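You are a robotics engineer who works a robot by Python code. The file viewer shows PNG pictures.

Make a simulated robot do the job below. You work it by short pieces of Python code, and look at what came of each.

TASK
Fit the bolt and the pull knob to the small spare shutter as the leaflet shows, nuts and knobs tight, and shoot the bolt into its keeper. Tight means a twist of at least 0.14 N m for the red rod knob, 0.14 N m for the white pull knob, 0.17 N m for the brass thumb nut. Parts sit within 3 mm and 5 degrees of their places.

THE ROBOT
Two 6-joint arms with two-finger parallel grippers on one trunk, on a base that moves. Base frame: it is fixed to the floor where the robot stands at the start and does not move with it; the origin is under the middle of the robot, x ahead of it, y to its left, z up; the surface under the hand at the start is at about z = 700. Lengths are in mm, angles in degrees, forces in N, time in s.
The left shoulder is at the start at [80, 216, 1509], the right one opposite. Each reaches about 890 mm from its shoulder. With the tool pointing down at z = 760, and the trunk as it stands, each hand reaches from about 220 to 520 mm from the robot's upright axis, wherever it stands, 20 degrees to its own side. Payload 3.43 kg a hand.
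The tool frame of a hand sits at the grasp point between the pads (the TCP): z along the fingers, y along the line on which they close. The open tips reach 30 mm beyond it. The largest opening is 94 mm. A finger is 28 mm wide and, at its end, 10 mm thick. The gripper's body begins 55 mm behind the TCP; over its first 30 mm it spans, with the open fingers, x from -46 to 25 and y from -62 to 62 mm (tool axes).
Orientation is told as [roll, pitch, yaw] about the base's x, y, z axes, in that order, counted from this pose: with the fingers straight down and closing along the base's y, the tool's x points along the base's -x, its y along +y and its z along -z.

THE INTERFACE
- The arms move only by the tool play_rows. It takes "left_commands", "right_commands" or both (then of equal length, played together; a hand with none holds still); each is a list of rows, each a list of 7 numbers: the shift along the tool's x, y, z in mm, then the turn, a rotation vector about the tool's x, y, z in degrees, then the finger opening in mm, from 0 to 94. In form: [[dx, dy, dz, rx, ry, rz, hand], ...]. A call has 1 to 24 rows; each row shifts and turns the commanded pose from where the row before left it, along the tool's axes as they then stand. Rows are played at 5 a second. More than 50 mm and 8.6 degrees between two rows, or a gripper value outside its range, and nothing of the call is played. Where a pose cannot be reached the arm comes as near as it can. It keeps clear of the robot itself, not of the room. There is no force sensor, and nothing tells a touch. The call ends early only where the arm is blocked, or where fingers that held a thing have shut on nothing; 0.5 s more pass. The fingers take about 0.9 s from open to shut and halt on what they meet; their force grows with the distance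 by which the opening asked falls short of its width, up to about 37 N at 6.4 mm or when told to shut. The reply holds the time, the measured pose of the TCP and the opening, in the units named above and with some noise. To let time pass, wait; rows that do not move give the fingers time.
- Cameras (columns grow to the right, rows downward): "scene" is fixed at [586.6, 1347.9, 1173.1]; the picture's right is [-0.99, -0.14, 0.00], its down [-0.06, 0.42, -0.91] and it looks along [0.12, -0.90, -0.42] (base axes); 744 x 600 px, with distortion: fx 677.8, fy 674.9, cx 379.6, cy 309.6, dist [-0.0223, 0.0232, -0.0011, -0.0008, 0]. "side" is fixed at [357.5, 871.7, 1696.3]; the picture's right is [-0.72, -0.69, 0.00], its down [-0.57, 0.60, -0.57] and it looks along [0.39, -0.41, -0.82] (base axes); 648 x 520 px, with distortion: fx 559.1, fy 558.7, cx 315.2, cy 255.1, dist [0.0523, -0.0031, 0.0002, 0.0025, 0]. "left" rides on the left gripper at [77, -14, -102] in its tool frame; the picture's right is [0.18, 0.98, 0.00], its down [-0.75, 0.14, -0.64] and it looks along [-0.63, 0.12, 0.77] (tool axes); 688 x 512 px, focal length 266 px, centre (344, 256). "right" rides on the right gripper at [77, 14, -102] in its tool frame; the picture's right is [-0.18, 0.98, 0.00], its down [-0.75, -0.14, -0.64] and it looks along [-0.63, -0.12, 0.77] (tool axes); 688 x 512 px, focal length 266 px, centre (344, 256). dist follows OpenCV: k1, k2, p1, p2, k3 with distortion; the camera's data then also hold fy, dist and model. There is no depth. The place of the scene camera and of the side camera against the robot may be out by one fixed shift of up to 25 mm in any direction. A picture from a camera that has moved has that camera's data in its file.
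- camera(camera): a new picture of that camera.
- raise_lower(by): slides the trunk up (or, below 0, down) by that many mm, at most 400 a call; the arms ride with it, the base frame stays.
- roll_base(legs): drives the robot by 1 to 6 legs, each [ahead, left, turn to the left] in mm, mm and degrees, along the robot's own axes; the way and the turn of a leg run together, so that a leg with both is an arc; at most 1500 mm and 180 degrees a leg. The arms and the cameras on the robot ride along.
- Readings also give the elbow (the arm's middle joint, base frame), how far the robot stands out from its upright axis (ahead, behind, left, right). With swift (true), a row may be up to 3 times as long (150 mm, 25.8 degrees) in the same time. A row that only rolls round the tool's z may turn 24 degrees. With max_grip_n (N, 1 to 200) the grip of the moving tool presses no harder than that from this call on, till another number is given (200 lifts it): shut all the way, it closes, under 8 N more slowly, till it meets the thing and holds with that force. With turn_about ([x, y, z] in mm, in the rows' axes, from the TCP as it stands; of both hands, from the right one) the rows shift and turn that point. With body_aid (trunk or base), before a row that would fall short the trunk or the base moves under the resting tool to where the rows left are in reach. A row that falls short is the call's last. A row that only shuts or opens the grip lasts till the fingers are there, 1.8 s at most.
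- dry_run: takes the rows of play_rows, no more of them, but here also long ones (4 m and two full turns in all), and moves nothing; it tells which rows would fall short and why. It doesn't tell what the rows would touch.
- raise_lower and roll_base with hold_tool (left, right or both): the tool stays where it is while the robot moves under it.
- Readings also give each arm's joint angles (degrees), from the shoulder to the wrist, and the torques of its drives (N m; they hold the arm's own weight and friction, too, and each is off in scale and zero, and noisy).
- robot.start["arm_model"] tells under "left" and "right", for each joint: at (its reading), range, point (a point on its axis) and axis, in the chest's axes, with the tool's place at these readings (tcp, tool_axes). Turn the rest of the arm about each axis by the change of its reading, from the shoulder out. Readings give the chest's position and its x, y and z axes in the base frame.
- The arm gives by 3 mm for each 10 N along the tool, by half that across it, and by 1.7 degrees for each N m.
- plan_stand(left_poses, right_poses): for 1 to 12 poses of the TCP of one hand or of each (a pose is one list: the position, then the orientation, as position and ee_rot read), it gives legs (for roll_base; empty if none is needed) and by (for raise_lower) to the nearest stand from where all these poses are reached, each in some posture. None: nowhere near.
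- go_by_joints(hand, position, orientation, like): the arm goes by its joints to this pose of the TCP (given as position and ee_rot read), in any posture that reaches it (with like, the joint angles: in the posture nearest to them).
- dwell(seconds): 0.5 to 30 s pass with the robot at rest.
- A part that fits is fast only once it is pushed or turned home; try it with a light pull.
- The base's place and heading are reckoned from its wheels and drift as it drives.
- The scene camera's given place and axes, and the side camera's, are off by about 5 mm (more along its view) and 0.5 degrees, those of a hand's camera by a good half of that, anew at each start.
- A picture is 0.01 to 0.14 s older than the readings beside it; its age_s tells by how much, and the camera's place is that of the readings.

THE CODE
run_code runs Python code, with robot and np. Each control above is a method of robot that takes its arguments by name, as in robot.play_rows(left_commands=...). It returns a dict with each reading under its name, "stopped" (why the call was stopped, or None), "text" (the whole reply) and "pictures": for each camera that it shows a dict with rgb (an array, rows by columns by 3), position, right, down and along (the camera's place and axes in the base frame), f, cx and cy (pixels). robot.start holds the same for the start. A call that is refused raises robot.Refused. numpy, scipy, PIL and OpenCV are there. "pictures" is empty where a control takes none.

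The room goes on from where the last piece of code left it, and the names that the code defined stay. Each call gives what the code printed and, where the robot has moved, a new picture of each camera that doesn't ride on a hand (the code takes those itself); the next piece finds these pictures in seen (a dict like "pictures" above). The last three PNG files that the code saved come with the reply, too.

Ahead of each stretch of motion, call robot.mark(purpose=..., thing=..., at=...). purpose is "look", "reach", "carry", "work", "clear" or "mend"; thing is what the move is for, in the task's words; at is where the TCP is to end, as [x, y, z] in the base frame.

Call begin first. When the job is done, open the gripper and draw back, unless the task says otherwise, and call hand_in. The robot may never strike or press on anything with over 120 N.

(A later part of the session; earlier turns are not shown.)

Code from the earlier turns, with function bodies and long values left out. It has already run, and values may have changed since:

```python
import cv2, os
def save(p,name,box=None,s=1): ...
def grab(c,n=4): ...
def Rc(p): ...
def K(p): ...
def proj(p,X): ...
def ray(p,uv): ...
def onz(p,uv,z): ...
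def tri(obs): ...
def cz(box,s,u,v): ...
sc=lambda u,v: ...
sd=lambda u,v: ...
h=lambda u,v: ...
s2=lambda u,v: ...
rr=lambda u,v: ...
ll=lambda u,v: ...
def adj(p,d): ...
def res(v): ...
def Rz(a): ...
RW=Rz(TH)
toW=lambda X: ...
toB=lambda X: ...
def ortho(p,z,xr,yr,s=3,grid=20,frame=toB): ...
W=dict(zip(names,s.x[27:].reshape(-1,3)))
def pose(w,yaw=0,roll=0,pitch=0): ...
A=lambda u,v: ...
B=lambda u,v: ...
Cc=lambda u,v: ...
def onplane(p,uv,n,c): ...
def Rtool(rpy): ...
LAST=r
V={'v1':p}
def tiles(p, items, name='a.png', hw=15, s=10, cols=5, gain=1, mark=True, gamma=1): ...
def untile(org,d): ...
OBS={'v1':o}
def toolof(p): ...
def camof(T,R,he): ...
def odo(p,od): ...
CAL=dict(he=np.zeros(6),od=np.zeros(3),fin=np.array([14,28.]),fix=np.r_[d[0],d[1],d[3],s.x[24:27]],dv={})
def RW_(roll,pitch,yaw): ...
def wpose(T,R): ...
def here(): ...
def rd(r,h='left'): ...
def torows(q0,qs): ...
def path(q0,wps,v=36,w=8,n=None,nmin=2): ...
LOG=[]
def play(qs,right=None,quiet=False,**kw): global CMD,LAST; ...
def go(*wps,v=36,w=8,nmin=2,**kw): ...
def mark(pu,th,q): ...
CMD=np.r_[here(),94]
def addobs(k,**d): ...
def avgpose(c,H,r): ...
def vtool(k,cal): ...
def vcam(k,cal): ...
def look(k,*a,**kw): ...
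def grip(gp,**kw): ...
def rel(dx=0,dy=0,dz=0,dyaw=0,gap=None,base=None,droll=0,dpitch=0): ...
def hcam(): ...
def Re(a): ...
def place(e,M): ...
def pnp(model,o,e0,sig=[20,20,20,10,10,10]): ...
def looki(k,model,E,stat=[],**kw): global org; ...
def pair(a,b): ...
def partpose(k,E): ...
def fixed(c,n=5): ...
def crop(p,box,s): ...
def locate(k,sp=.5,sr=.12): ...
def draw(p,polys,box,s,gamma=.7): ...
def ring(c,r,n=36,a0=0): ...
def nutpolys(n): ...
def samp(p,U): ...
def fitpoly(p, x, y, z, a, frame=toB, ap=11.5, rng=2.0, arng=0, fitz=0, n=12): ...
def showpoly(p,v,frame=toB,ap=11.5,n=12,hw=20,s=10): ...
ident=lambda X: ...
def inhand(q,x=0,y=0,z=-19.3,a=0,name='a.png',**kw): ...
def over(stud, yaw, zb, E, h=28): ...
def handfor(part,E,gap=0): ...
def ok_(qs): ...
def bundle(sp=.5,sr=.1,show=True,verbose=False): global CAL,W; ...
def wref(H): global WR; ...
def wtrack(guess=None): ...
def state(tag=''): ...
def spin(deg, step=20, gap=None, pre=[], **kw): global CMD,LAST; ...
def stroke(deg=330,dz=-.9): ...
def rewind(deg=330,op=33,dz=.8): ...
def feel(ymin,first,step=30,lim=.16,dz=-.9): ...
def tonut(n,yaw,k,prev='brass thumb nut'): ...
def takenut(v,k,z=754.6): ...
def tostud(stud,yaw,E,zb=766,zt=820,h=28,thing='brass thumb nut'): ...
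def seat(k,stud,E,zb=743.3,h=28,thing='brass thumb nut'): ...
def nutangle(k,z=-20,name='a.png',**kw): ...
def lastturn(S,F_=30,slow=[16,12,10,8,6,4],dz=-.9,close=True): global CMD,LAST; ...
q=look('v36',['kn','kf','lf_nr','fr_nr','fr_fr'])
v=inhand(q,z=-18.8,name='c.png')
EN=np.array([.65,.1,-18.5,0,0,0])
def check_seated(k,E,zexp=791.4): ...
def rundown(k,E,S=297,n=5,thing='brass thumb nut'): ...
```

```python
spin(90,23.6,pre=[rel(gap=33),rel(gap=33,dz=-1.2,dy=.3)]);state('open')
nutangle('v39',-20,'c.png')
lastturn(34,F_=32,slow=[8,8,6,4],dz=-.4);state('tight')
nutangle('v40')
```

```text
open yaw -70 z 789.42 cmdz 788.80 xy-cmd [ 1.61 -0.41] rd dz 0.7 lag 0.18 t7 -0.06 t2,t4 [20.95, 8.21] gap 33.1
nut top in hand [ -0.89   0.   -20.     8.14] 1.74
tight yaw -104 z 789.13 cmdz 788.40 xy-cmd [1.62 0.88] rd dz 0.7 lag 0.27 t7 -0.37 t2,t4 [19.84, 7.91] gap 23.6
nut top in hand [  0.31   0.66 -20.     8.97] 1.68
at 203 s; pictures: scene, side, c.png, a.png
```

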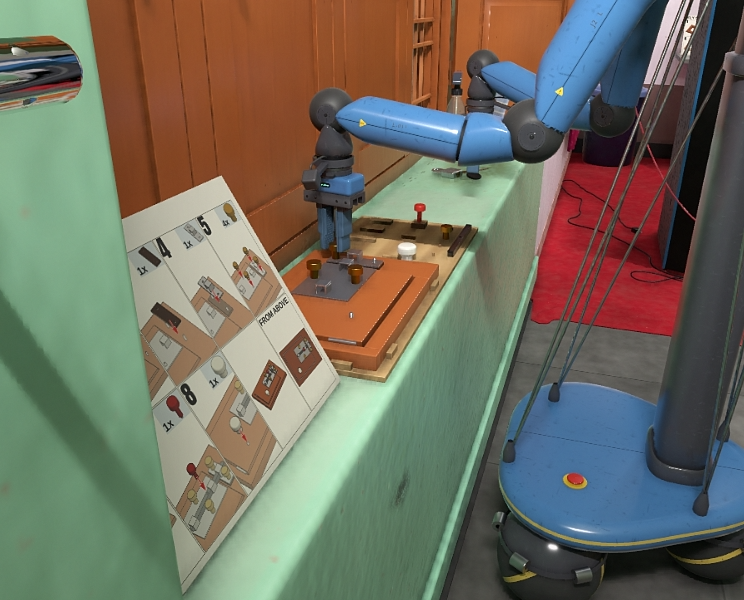

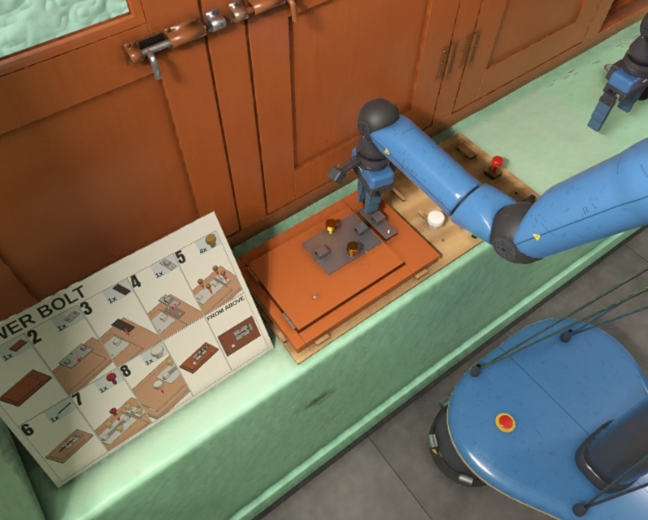

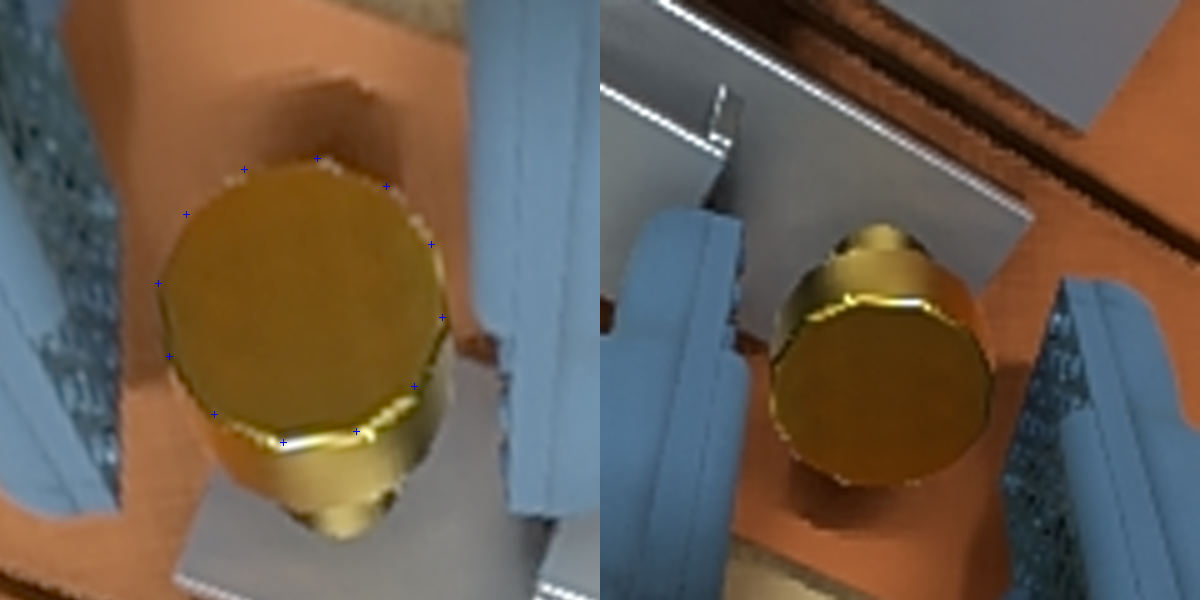

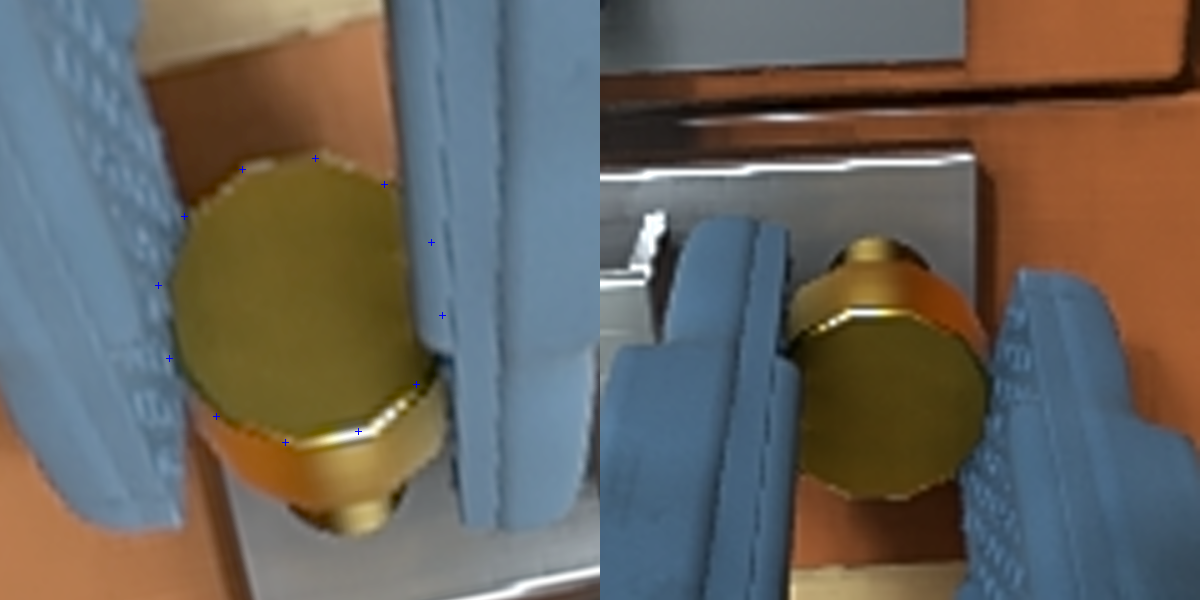

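```python
v=tonut('n4',15,'v41');save(V['v41'],'d.png',s=2.2);v=takenut(v,'v42')
EN=np.array([v[0],.1,-18.8,0,0,0]);tostud('kn',146,EN)
q=look('v43',['kn','lf_nr','fr_nr','fr_fr','w','lf_nl']);v=inhand(q,z=-18.8,name=None);os.remove('c.png')
```

```text
cmd [621.41 107.94 778.     0.     0.1   15.    35.  ] 
  err [ 1.53 -0.5   0.15  0.    0.01 -0.03] rd-cam [-0.9   1.44 -0.25 -0.    0.19 -0.07] gap 34.6 
  q [-33.4, 6.0, 0.0, 96.3, 0.1, -102.4, 48.5] tq [0.09, 15.06, 0.51, 8.25, 0.11, 0.03, -0.09] chest 1309.2
nut top in hand [ -1.06   0.26 -42.12   0.94] 2.51
cmd [620.65 107.92 754.6    0.     0.1   15.     0.  ] 
  err [ 0.21  0.17 -1.    0.03  0.05 -0.12] rd-cam [ 1.5   0.23  1.   -0.03  0.05 -0.08] gap 23.7 
  q [-33.4, 5.6, 0.0, 92.6, 0.2, -98.3, 48.4] tq [-0.35, 15.28, 0.5, 8.25, 0.04, 0.06, -0.04] chest 1309.1
nut top in hand [ -0.15   0.28 -18.8    0.53] 1.75
cmd [690.95 369.77 812.8    0.     0.   146.     0.  ] 
  err [ 0.93 -0.86  0.57 -0.23 -0.17 -0.12] rd-cam [ 0.17  0.37  0.33 -0.07  0.07  0.12] gap 23.7 
  q [6.4, 7.7, 0.0, 100.6, -0.2, -108.3, 139.6] tq [-0.19, 15.19, 0.44, 8.69, 0.1, 0.0, -0.02] chest 1309.2
nut top in hand [  0.06   0.39 -18.8    0.75] 1.47
at 214 s; pictures: scene, side, d.png, b.png, a.png
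```

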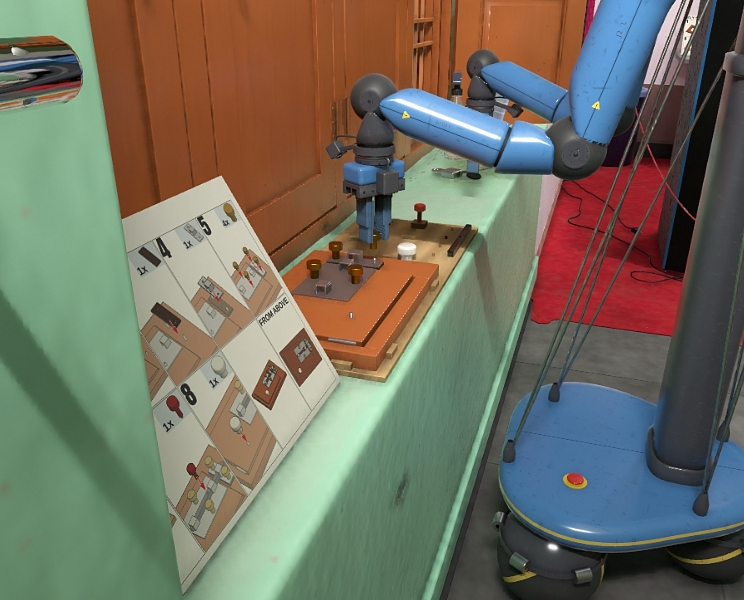

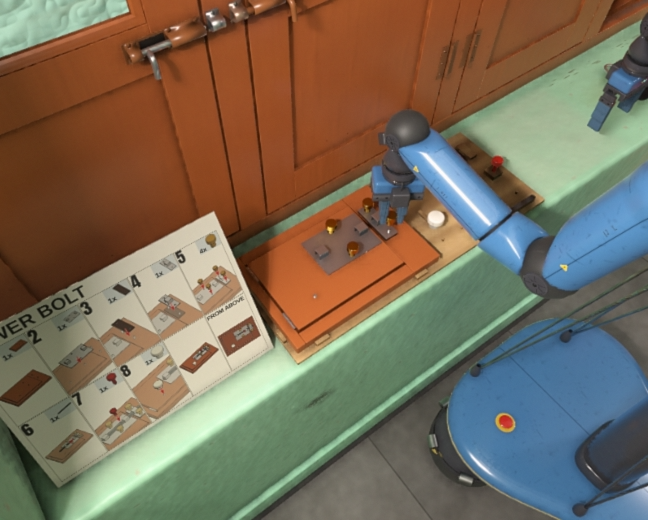

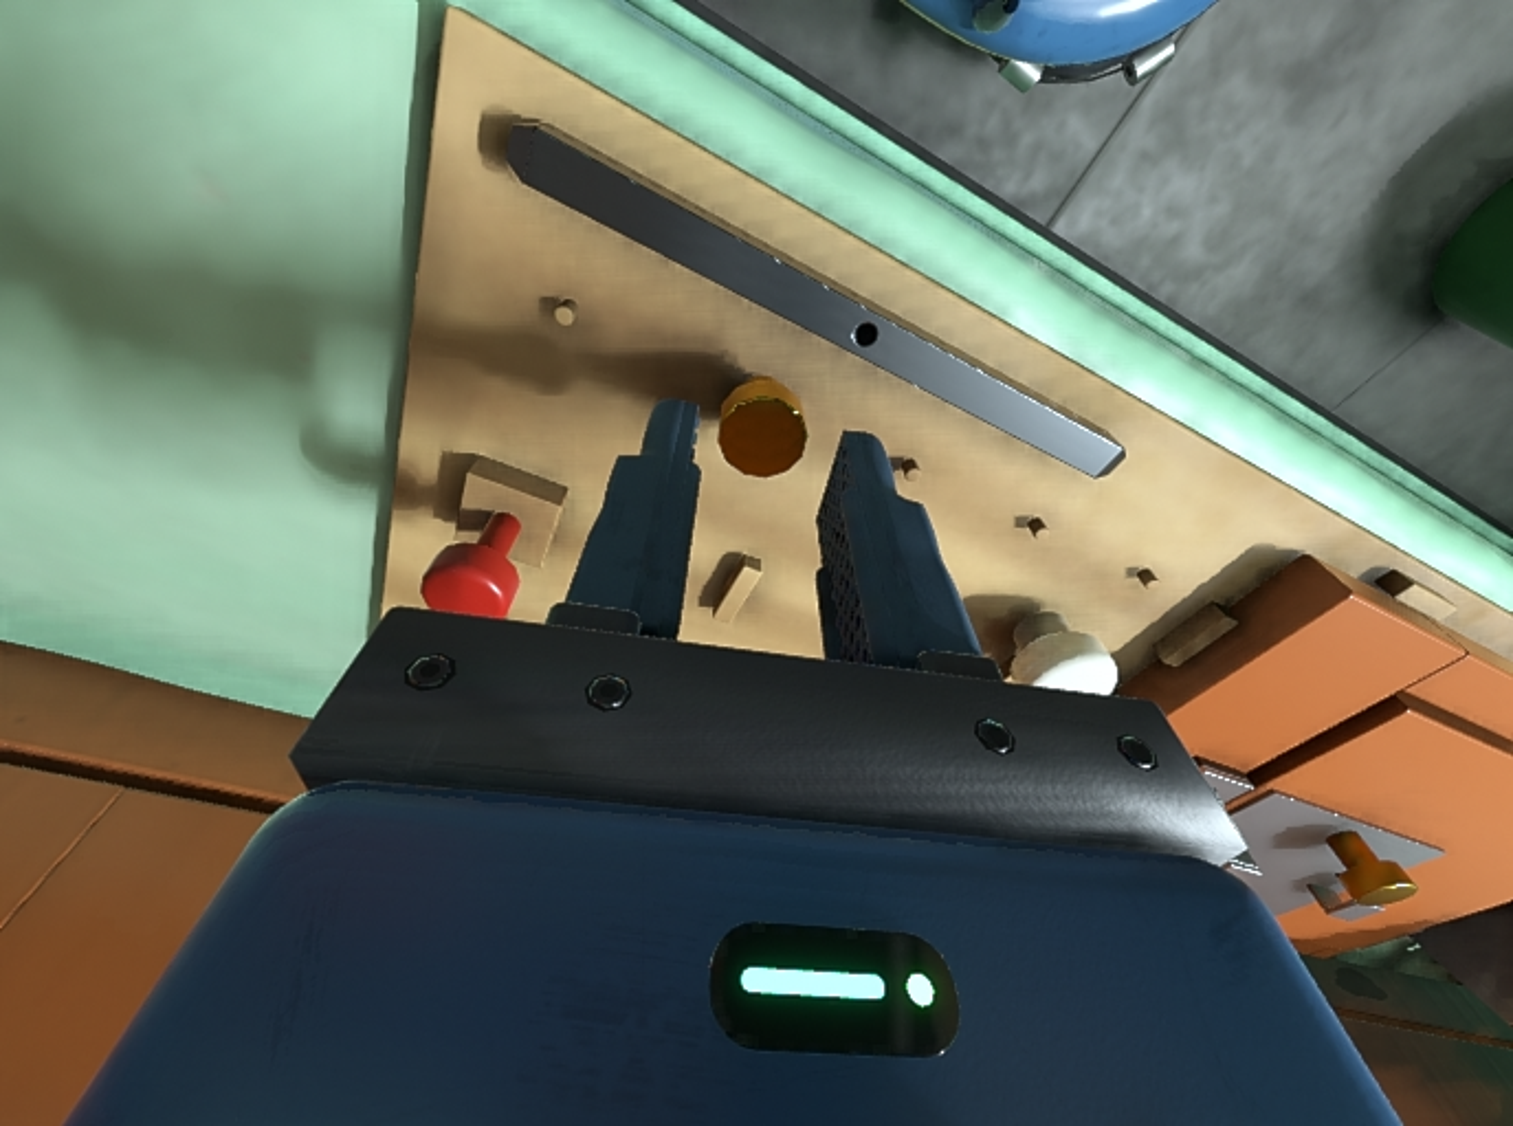

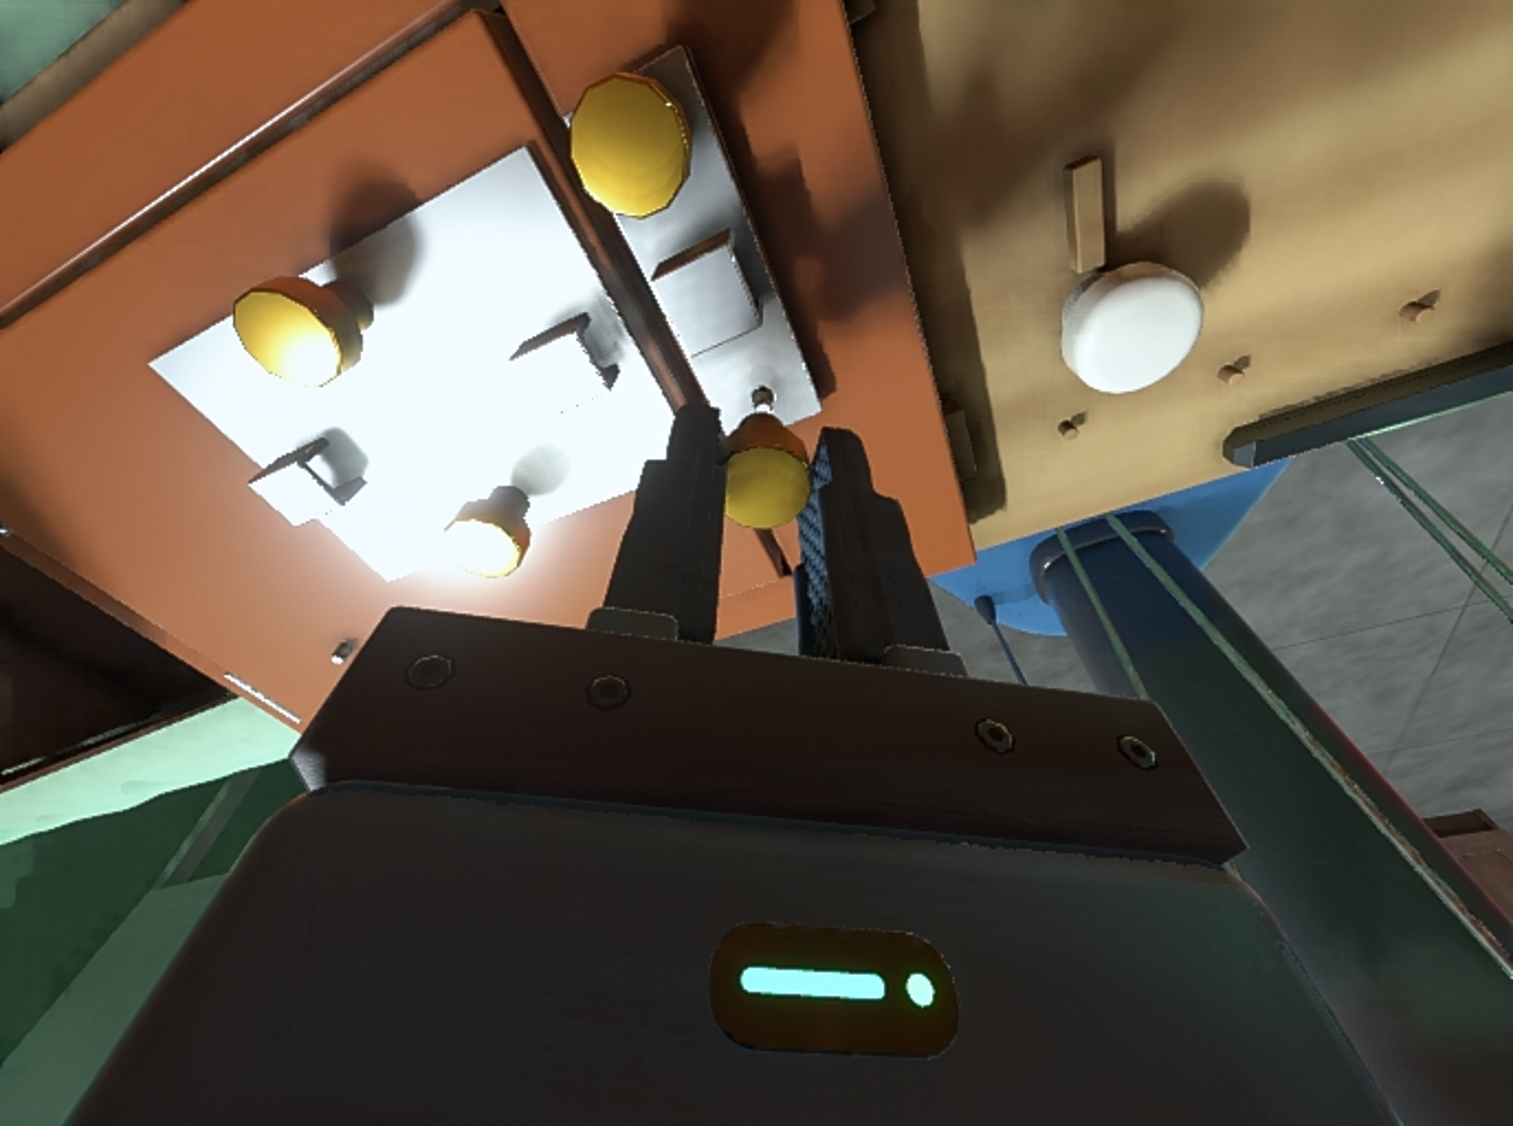

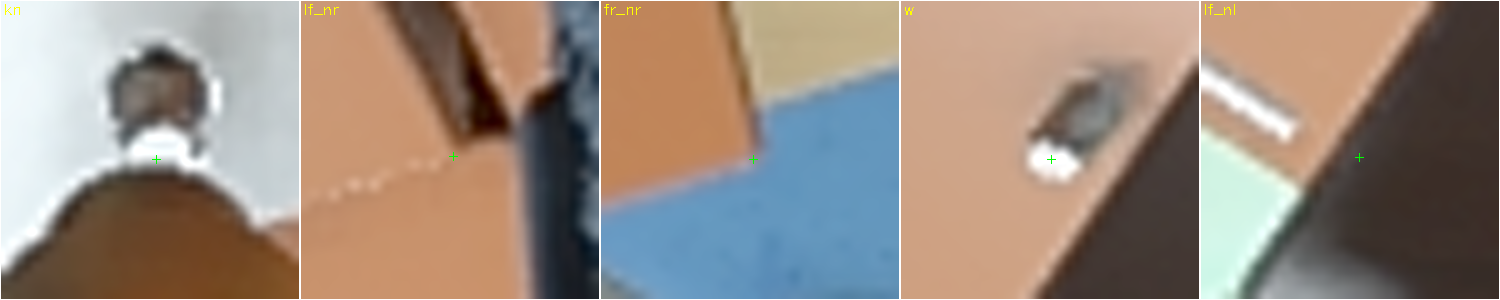

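```python
addobs('v43',kn=(160,158),lf_nr=(460,152),fr_nr=(762,159),w=(1054,161))
locate('v43',sp=.7);q=vcam('v43',CAL)
for n in ['pn','pf','kf']:
    s_=toW(W[n]);v,sc_=fitpoly(q,s_[0],s_[1],769,0,arng=15);print(n,v,s_,sc_)
EN=np.array([0,.15,-18.7,0,0,0]);seat('v43','kn',EN,zb=743.4)
check_seated('v44',EN);rundown('v45',EN,S=300)
```

```text
v43 pose-cmd [ 0.6   0.01  0.25 -0.19 -0.09 -0.08] res px [ 0.2 -0.1 -0.1  0.4 -0.2 -0.1  0.  -0.1]
pn [691.28 467.37 769.    12.93] [690.9  467.41 748.93] 1.2640773057937622
pf [763.03 467.23 769.     3.02] [763.03 467.3  748.86] 2.021158218383789
kf [762.34 369.27 769.    -0.46] [762.59 369.43 749.07] 2.3231799602508545
v43 pose-cmd [ 0.6   0.01  0.25 -0.19 -0.09 -0.08] res px [ 0.2 -0.1 -0.1  0.4 -0.2 -0.1  0.  -0.1]
bottom [691.48 369.82 766.35] to stud [ -0.87  -0.42 -17.24]
cmd [690.08 369.35 789.85   0.     0.   146.     0.  ] 
  err [ 1.35  0.04  1.   -0.14 -0.21 -0.12] rd-cam [-1.32 -0.05 -0.35  0.04  0.11 -0.08] gap 23.7 
  q [6.5, 7.0, 0.0, 97.3, -0.2, -104.3, 139.5] tq [-0.39, 15.51, 0.44, 7.81, -0.01, 0.17, -0.02] chest 1309.2
seated yaw 146 z 791.46 cmdz 789.85 xy-cmd [0.25 0.52] rd dz 0.8 lag -0.16 t7 -0.02 t2,t4 [15.51, 7.81] gap 23.7
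nut top in hand [  0.01   0.14 -18.7   -1.98] 1.59
stroke 1 yaw -154 z 790.52 cmdz 789.55 xy-cmd [-0.57  0.71] rd dz 0.1 lag -0.23 t7 -0.07 t2,t4 [15.81, 8.66] gap 23.7
nut top in hand [ -0.41   0.05 -18.     3.84] 2.12
stroke 2 yaw -154 z 790.61 cmdz 788.95 xy-cmd [-0.19  0.96] rd dz 1.4 lag -0.05 t7 0.01 t2,t4 [14.25, 8.33] gap 23.4
stroke 3 yaw -154 z 790.79 cmdz 788.95 xy-cmd [-0.46  1.  ] rd dz 1.2 lag -0.23 t7 -0.05 t2,t4 [11.91, 7.74] gap 23.7
stroke 4 yaw -154 z 790.02 cmdz 788.95 xy-cmd [-0.01  0.41] rd dz 0.8 lag -0.41 t7 -0.1 t2,t4 [11.9, 7.64] gap 23.8
stroke 5 yaw -154 z 790.78 cmdz 789.05 xy-cmd [-0.57 -0.17] rd dz 1.5 lag 0.39 t7 -0.39 t2,t4 [14.07, 8.33] gap 23.4
nut top in hand [ -1.35  -0.01 -20.     9.52] 1.65
at 253 s; pictures: scene, side, c.png, a.png
```

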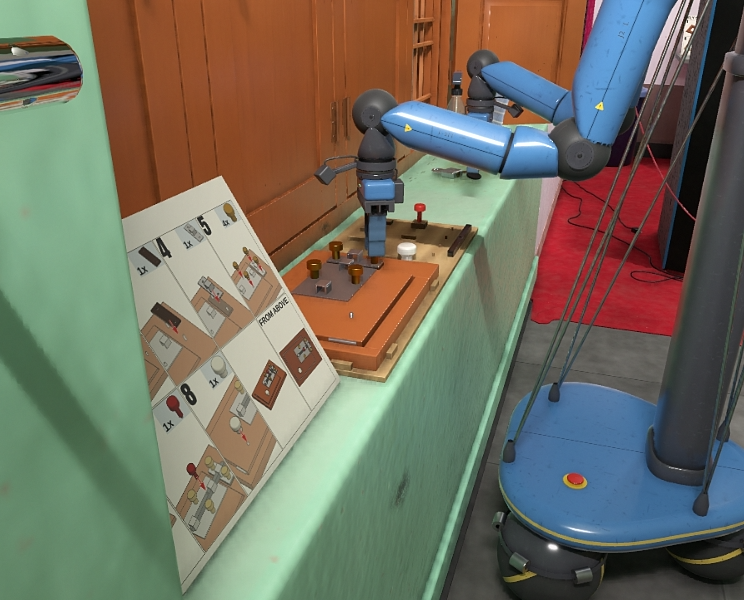

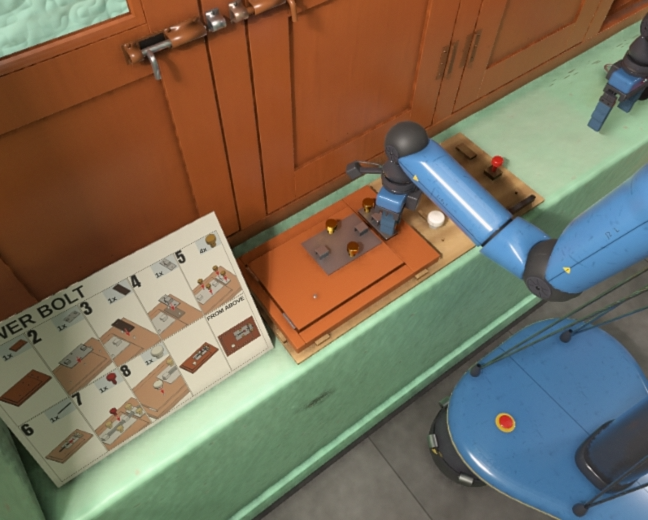

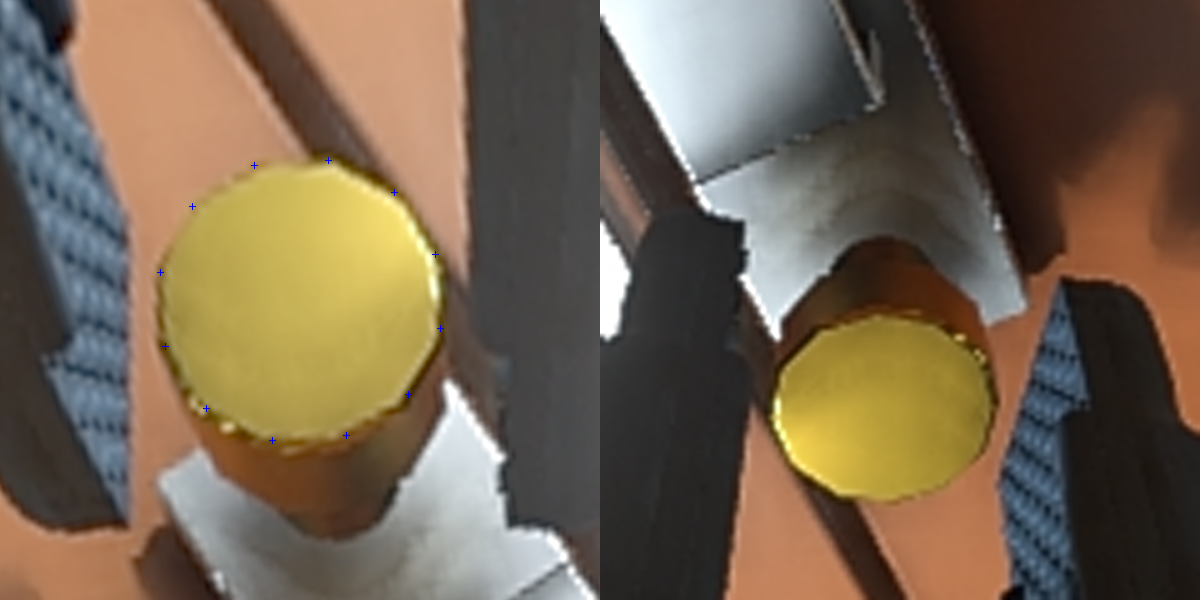

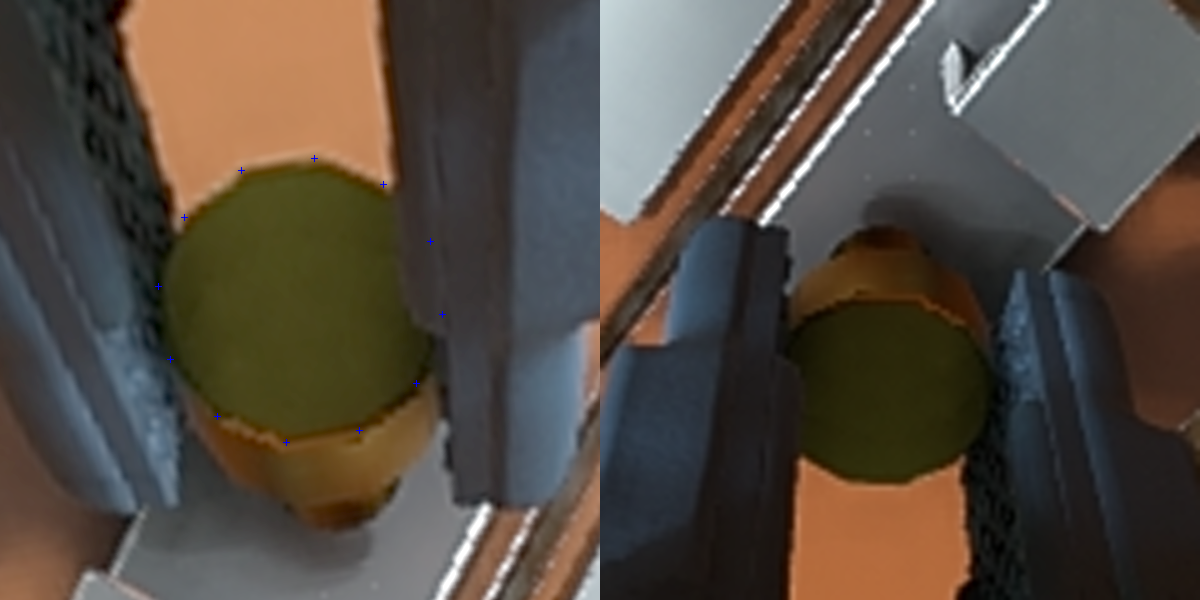

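```python
for k,n in [('v41','n4'),('v29','n3')]:
    q=vcam(k,CAL);v,_=fitpoly(q,*toW(W[n]),15);OBS[k]={n:tuple(proj(q,toB(v[:3])))}
OBS['v41'].update(rodh=Cc(866,334),fr_nr=Cc(1353,596),tray_nr=Cc(447,6))
locate('v41');locate('v29')
save(np.vstack([ortho(vcam(k,CAL),720.5,(573,603),(10,235),6.6,10) for k in ['v41','v29','v17']]),'a.png')
save(np.hstack([crop(V['v41'],(220,40,280,100),8),crop(V['v41'],(470,175,530,235),8),crop(V['v43'],(545,170,605,230),8)]),'b.png')
save(np.hstack([crop(V['v12'],(540,230,625,300),8),crop(V['v6'],(100,145,190,215),8)]),'c.png')
C1={c:vcam(c,CAL) for c in ['scene','side']}
print('leaflet top',toW(tri([(C1['scene'],A(393,527)),(C1['side'],B(319,592))])[0]),'bottom',toW(tri([(C1['scene'],(340,381)),(C1['side'],(273,348))])[0]))
print('prop',toW(tri([(vcam('v6',CAL),Cc(1298,658)),(vcam('v31',CAL),Cc(75,538)),(vcam('v36',CAL),Cc(92,682))])[0]))
```

```text
v41 pose-cmd [ 1.41  0.13  0.08 -0.14  0.07  0.22] res px [ 0.2 -0.4  0.5 -0.  -0.1  0.  -2.4  0.5]
v29 pose-cmd [ 0.33 -0.2  -0.19 -0.   -0.2   0.  ] res px [-0.2 -0. ]
leaflet top [778.77 704.31 964.18] bottom [627.74 706.59 702.16]
prop [809.03 785.95 704.65]
at 253 s; pictures: a.png, b.png, c.png
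```

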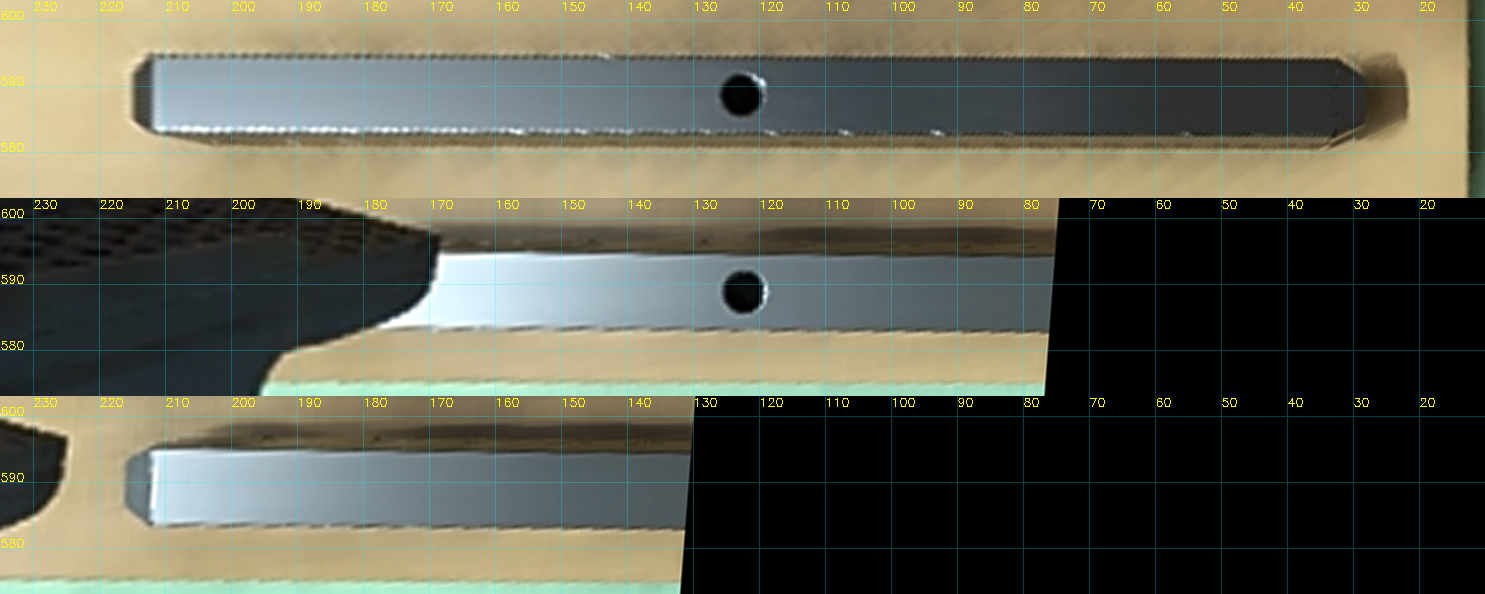

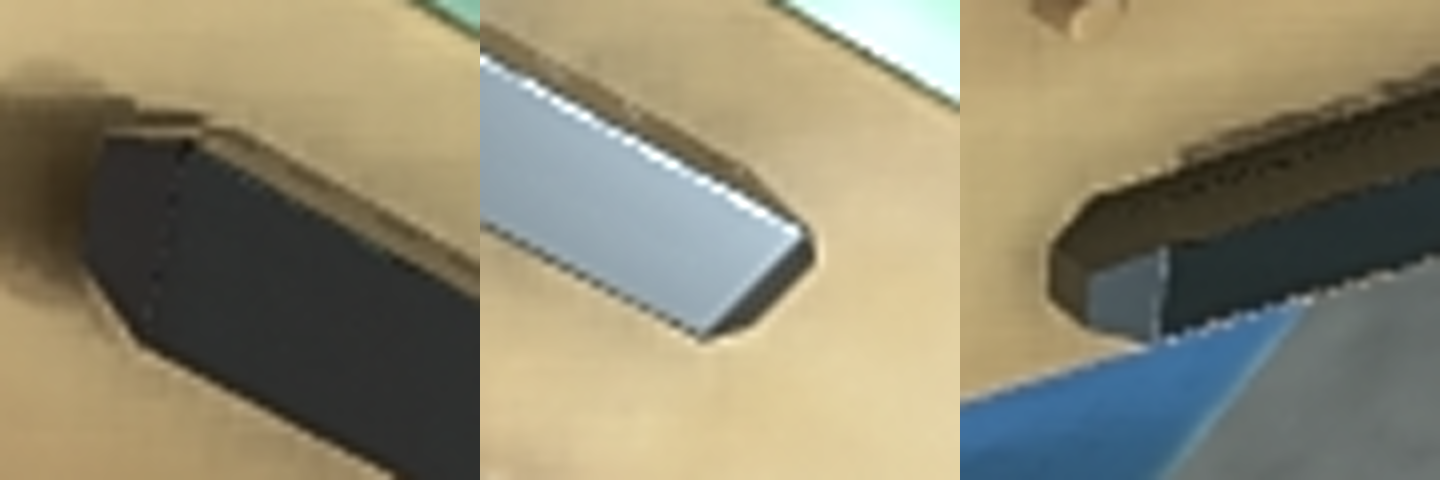

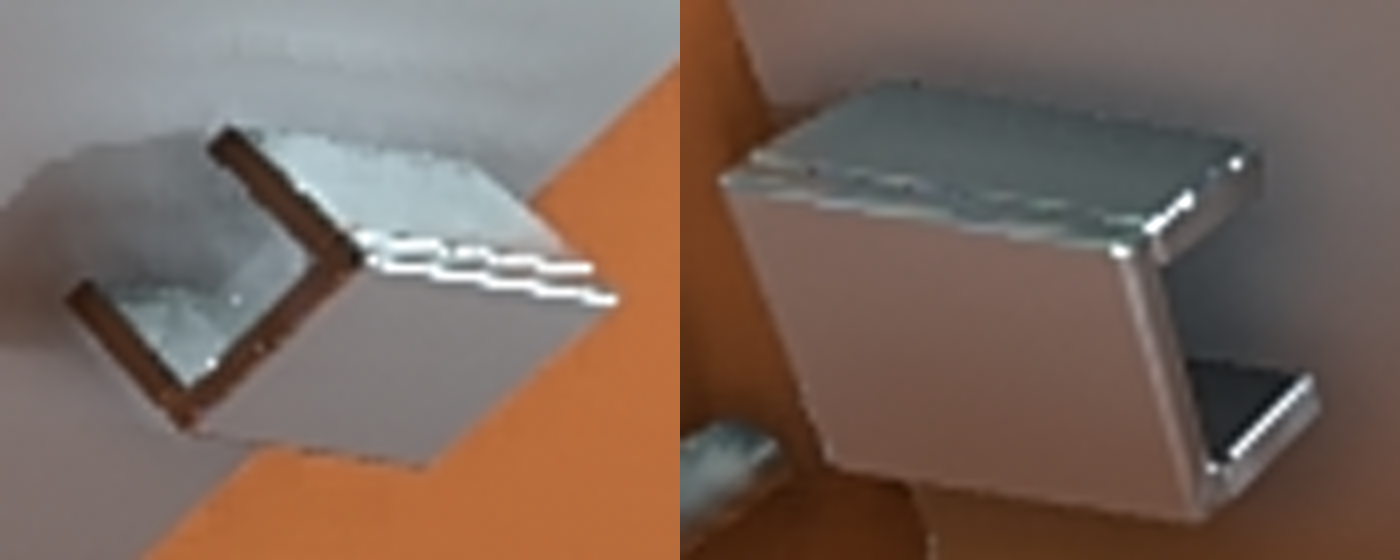

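```python
q=vcam('v12',CAL)
for uv in [(307,258),(190,388),(208,150),(88,282),(232,127),(63,300),(366,258),(186,432)]: print(toW(onplane(q,cz((540,230),8,*uv),RW[:,1],507.8)))
save(np.vstack([ortho(vcam(k,CAL),756,(708,746),(350,540),7.5,5) for k in ['v25','v43','v31','v19']]),'a.png')
```

```text
[720.02 507.8  753.15]
[732.94 507.8  753.93]
[719.5  507.8  741.12]
[733.45 507.8  741.25]
[717.06 507.8  741.3 ]
[736.02 507.8  740.68]
[717.18 507.8  756.3 ]
[735.44 507.8  756.24]
at 253 s; pictures: a.png
```

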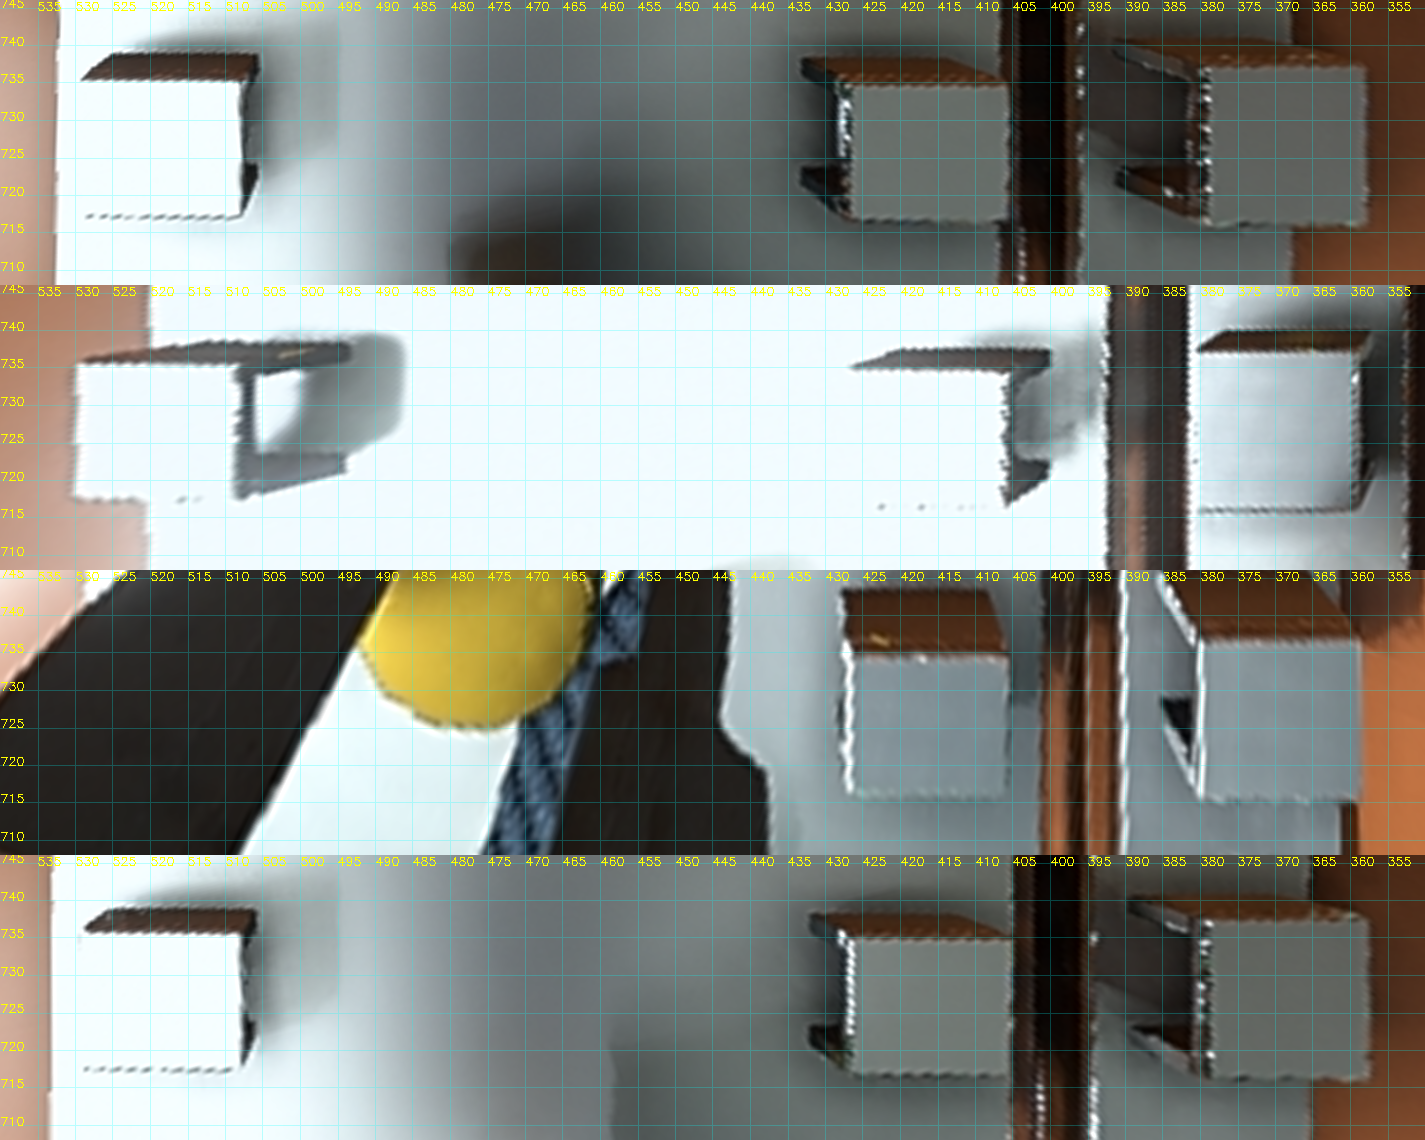

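```python
mark('clear','brass thumb nut',rel(dz=25));play([rel(gap=34)],quiet=True)
t=np.array([588.4,122.6,765,0,.1,89.75,28]);mark('reach','bolt rod',rel(dz=-26,base=t))
play(ok_(path(CMD,[rel(dz=17,dyaw=12),rel(dx=-6,dy=-15,dz=27,dyaw=28),rel(dx=5,dy=12,dz=25,dyaw=-8,base=t),t],v=32,w=8.1)))
q=look('v46',['rodh','fr_nr']);p=hcam();p['rgb']=q['rgb']
save(ortho(p,720.4-765,(-95,85),(-20,20),7,5,ident).transpose(1,0,2)[::-1].copy(),'c.png')
```

```text
cmd [588.4  122.6  765.     0.     0.1   89.75  28.  ] 
  err [ 0.47 -0.26 -1.51 -0.1  -0.11  0.2 ] rd-cam [-0.08  0.87  1.11 -0.1  -0.09 -0.05] gap 28.1 
  q [-34.6, -0.1, 0.0, 100.9, -0.1, -100.7, 124.6] tq [0.05, 11.35, 0.43, 8.78, 0.1, 0.08, -0.09] chest 1309.2
at 261 s; pictures: scene, side, b.png, a.png, c.png
```

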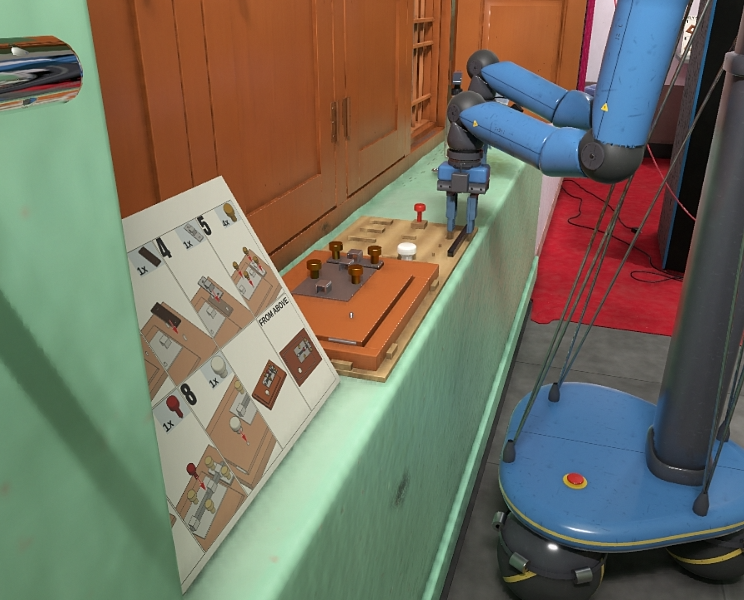

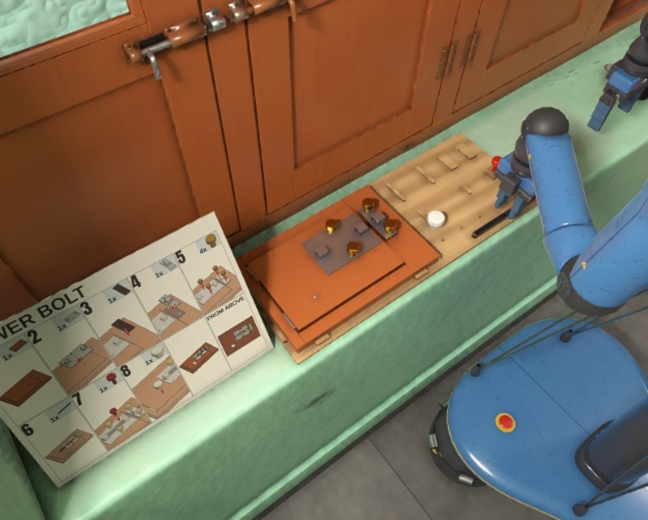

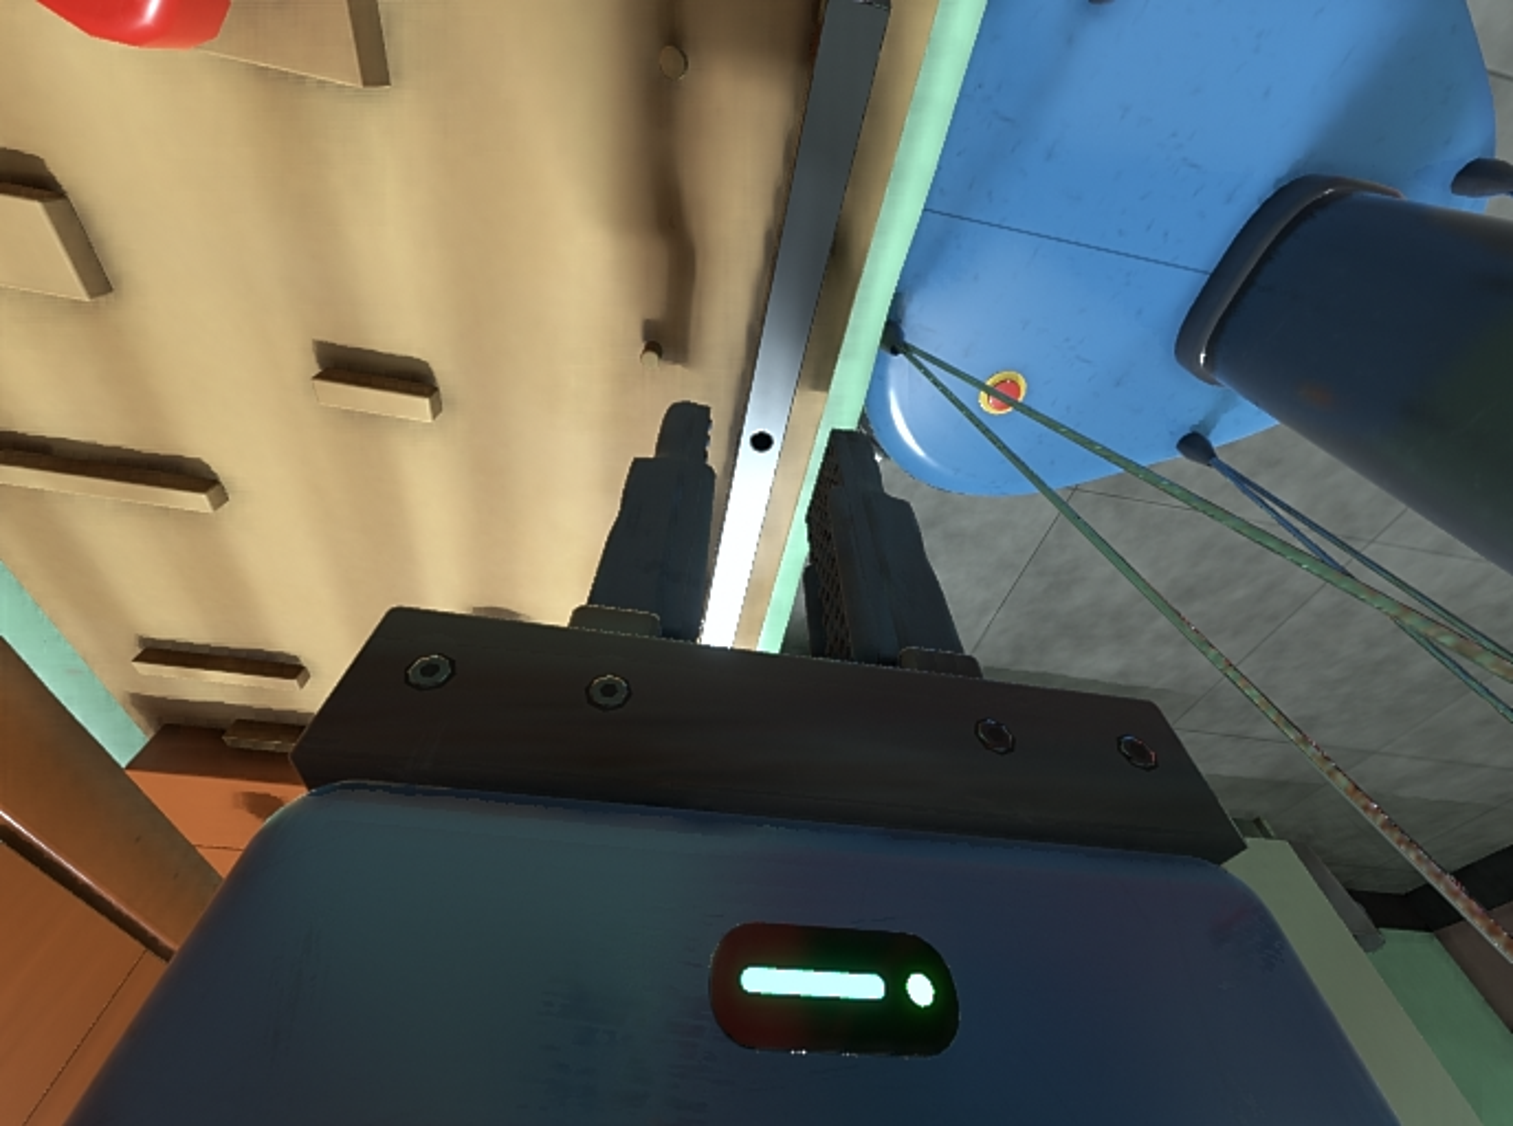

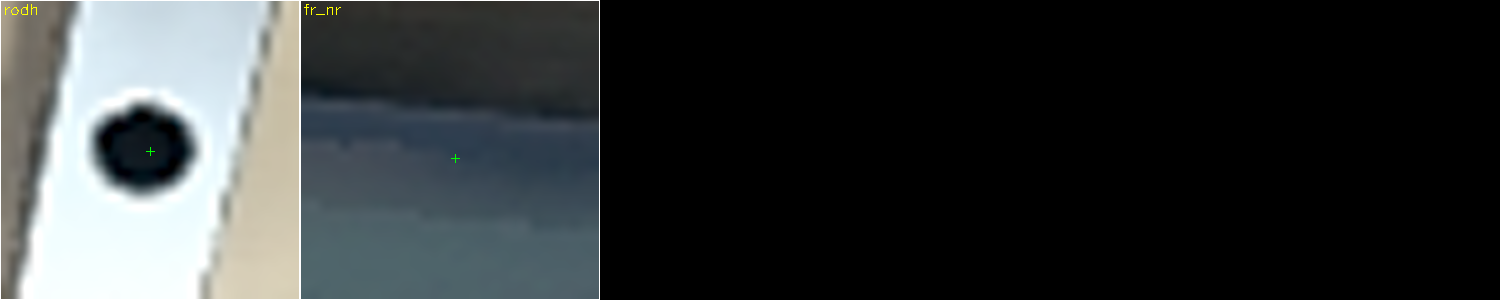

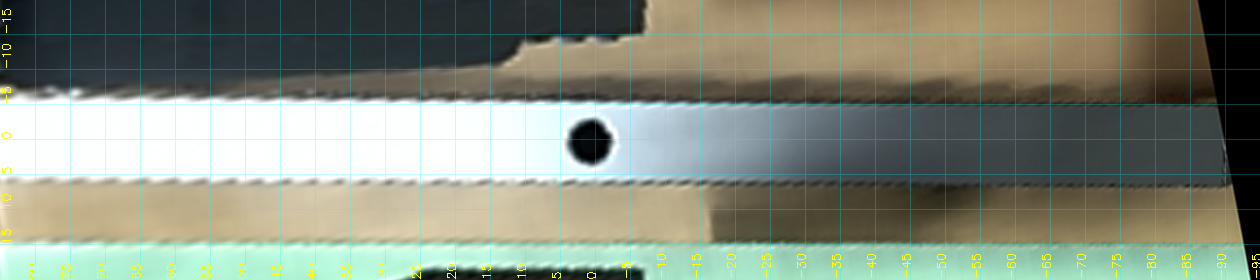

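```python
go([588.2,122.8,739.0,0,.1,89.5,24],v=10)
grip(0,max_grip_n=200)
q=look('v47',full=False);p=hcam();p['rgb']=q['rgb']
def rodview(q,z): 
    p=hcam();p['rgb']=q['rgb'];return ortho(p,z,(-95,85),(-20,20),8,5,ident).transpose(1,0,2)[::-1].copy()
save(rodview(q,-18.5),'c.png')
```

```text
cmd [588.2 122.8 739.    0.    0.1  89.5  24. ] 
  err [ 1.21 -0.51  0.05 -0.1  -0.08 -0.17] rd-cam [ 0.82  0.27  0.45  0.2   0.08 -0.03] gap 25.4 
  q [-34.5, -0.2, 0.0, 96.6, 0.0, -96.3, 123.9] tq [-0.68, 11.09, 0.4, 8.82, 0.02, 0.05, 0.02] chest 1309.1
cmd [588.2 122.8 739.    0.    0.1  89.5   0. ] 
  err [ 1.32 -0.61 -0.25 -0.1  -0.08 -0.17] rd-cam [ 0.82  0.28  0.55  0.2   0.08 -0.03] gap 12.0 
  q [-34.5, -0.2, 0.0, 96.5, 0.0, -96.3, 123.9] tq [-0.41, 12.05, 0.42, 8.46, 0.05, 0.04, 0.0] chest 1309.1
at 263 s; pictures: scene, side, c.png
```

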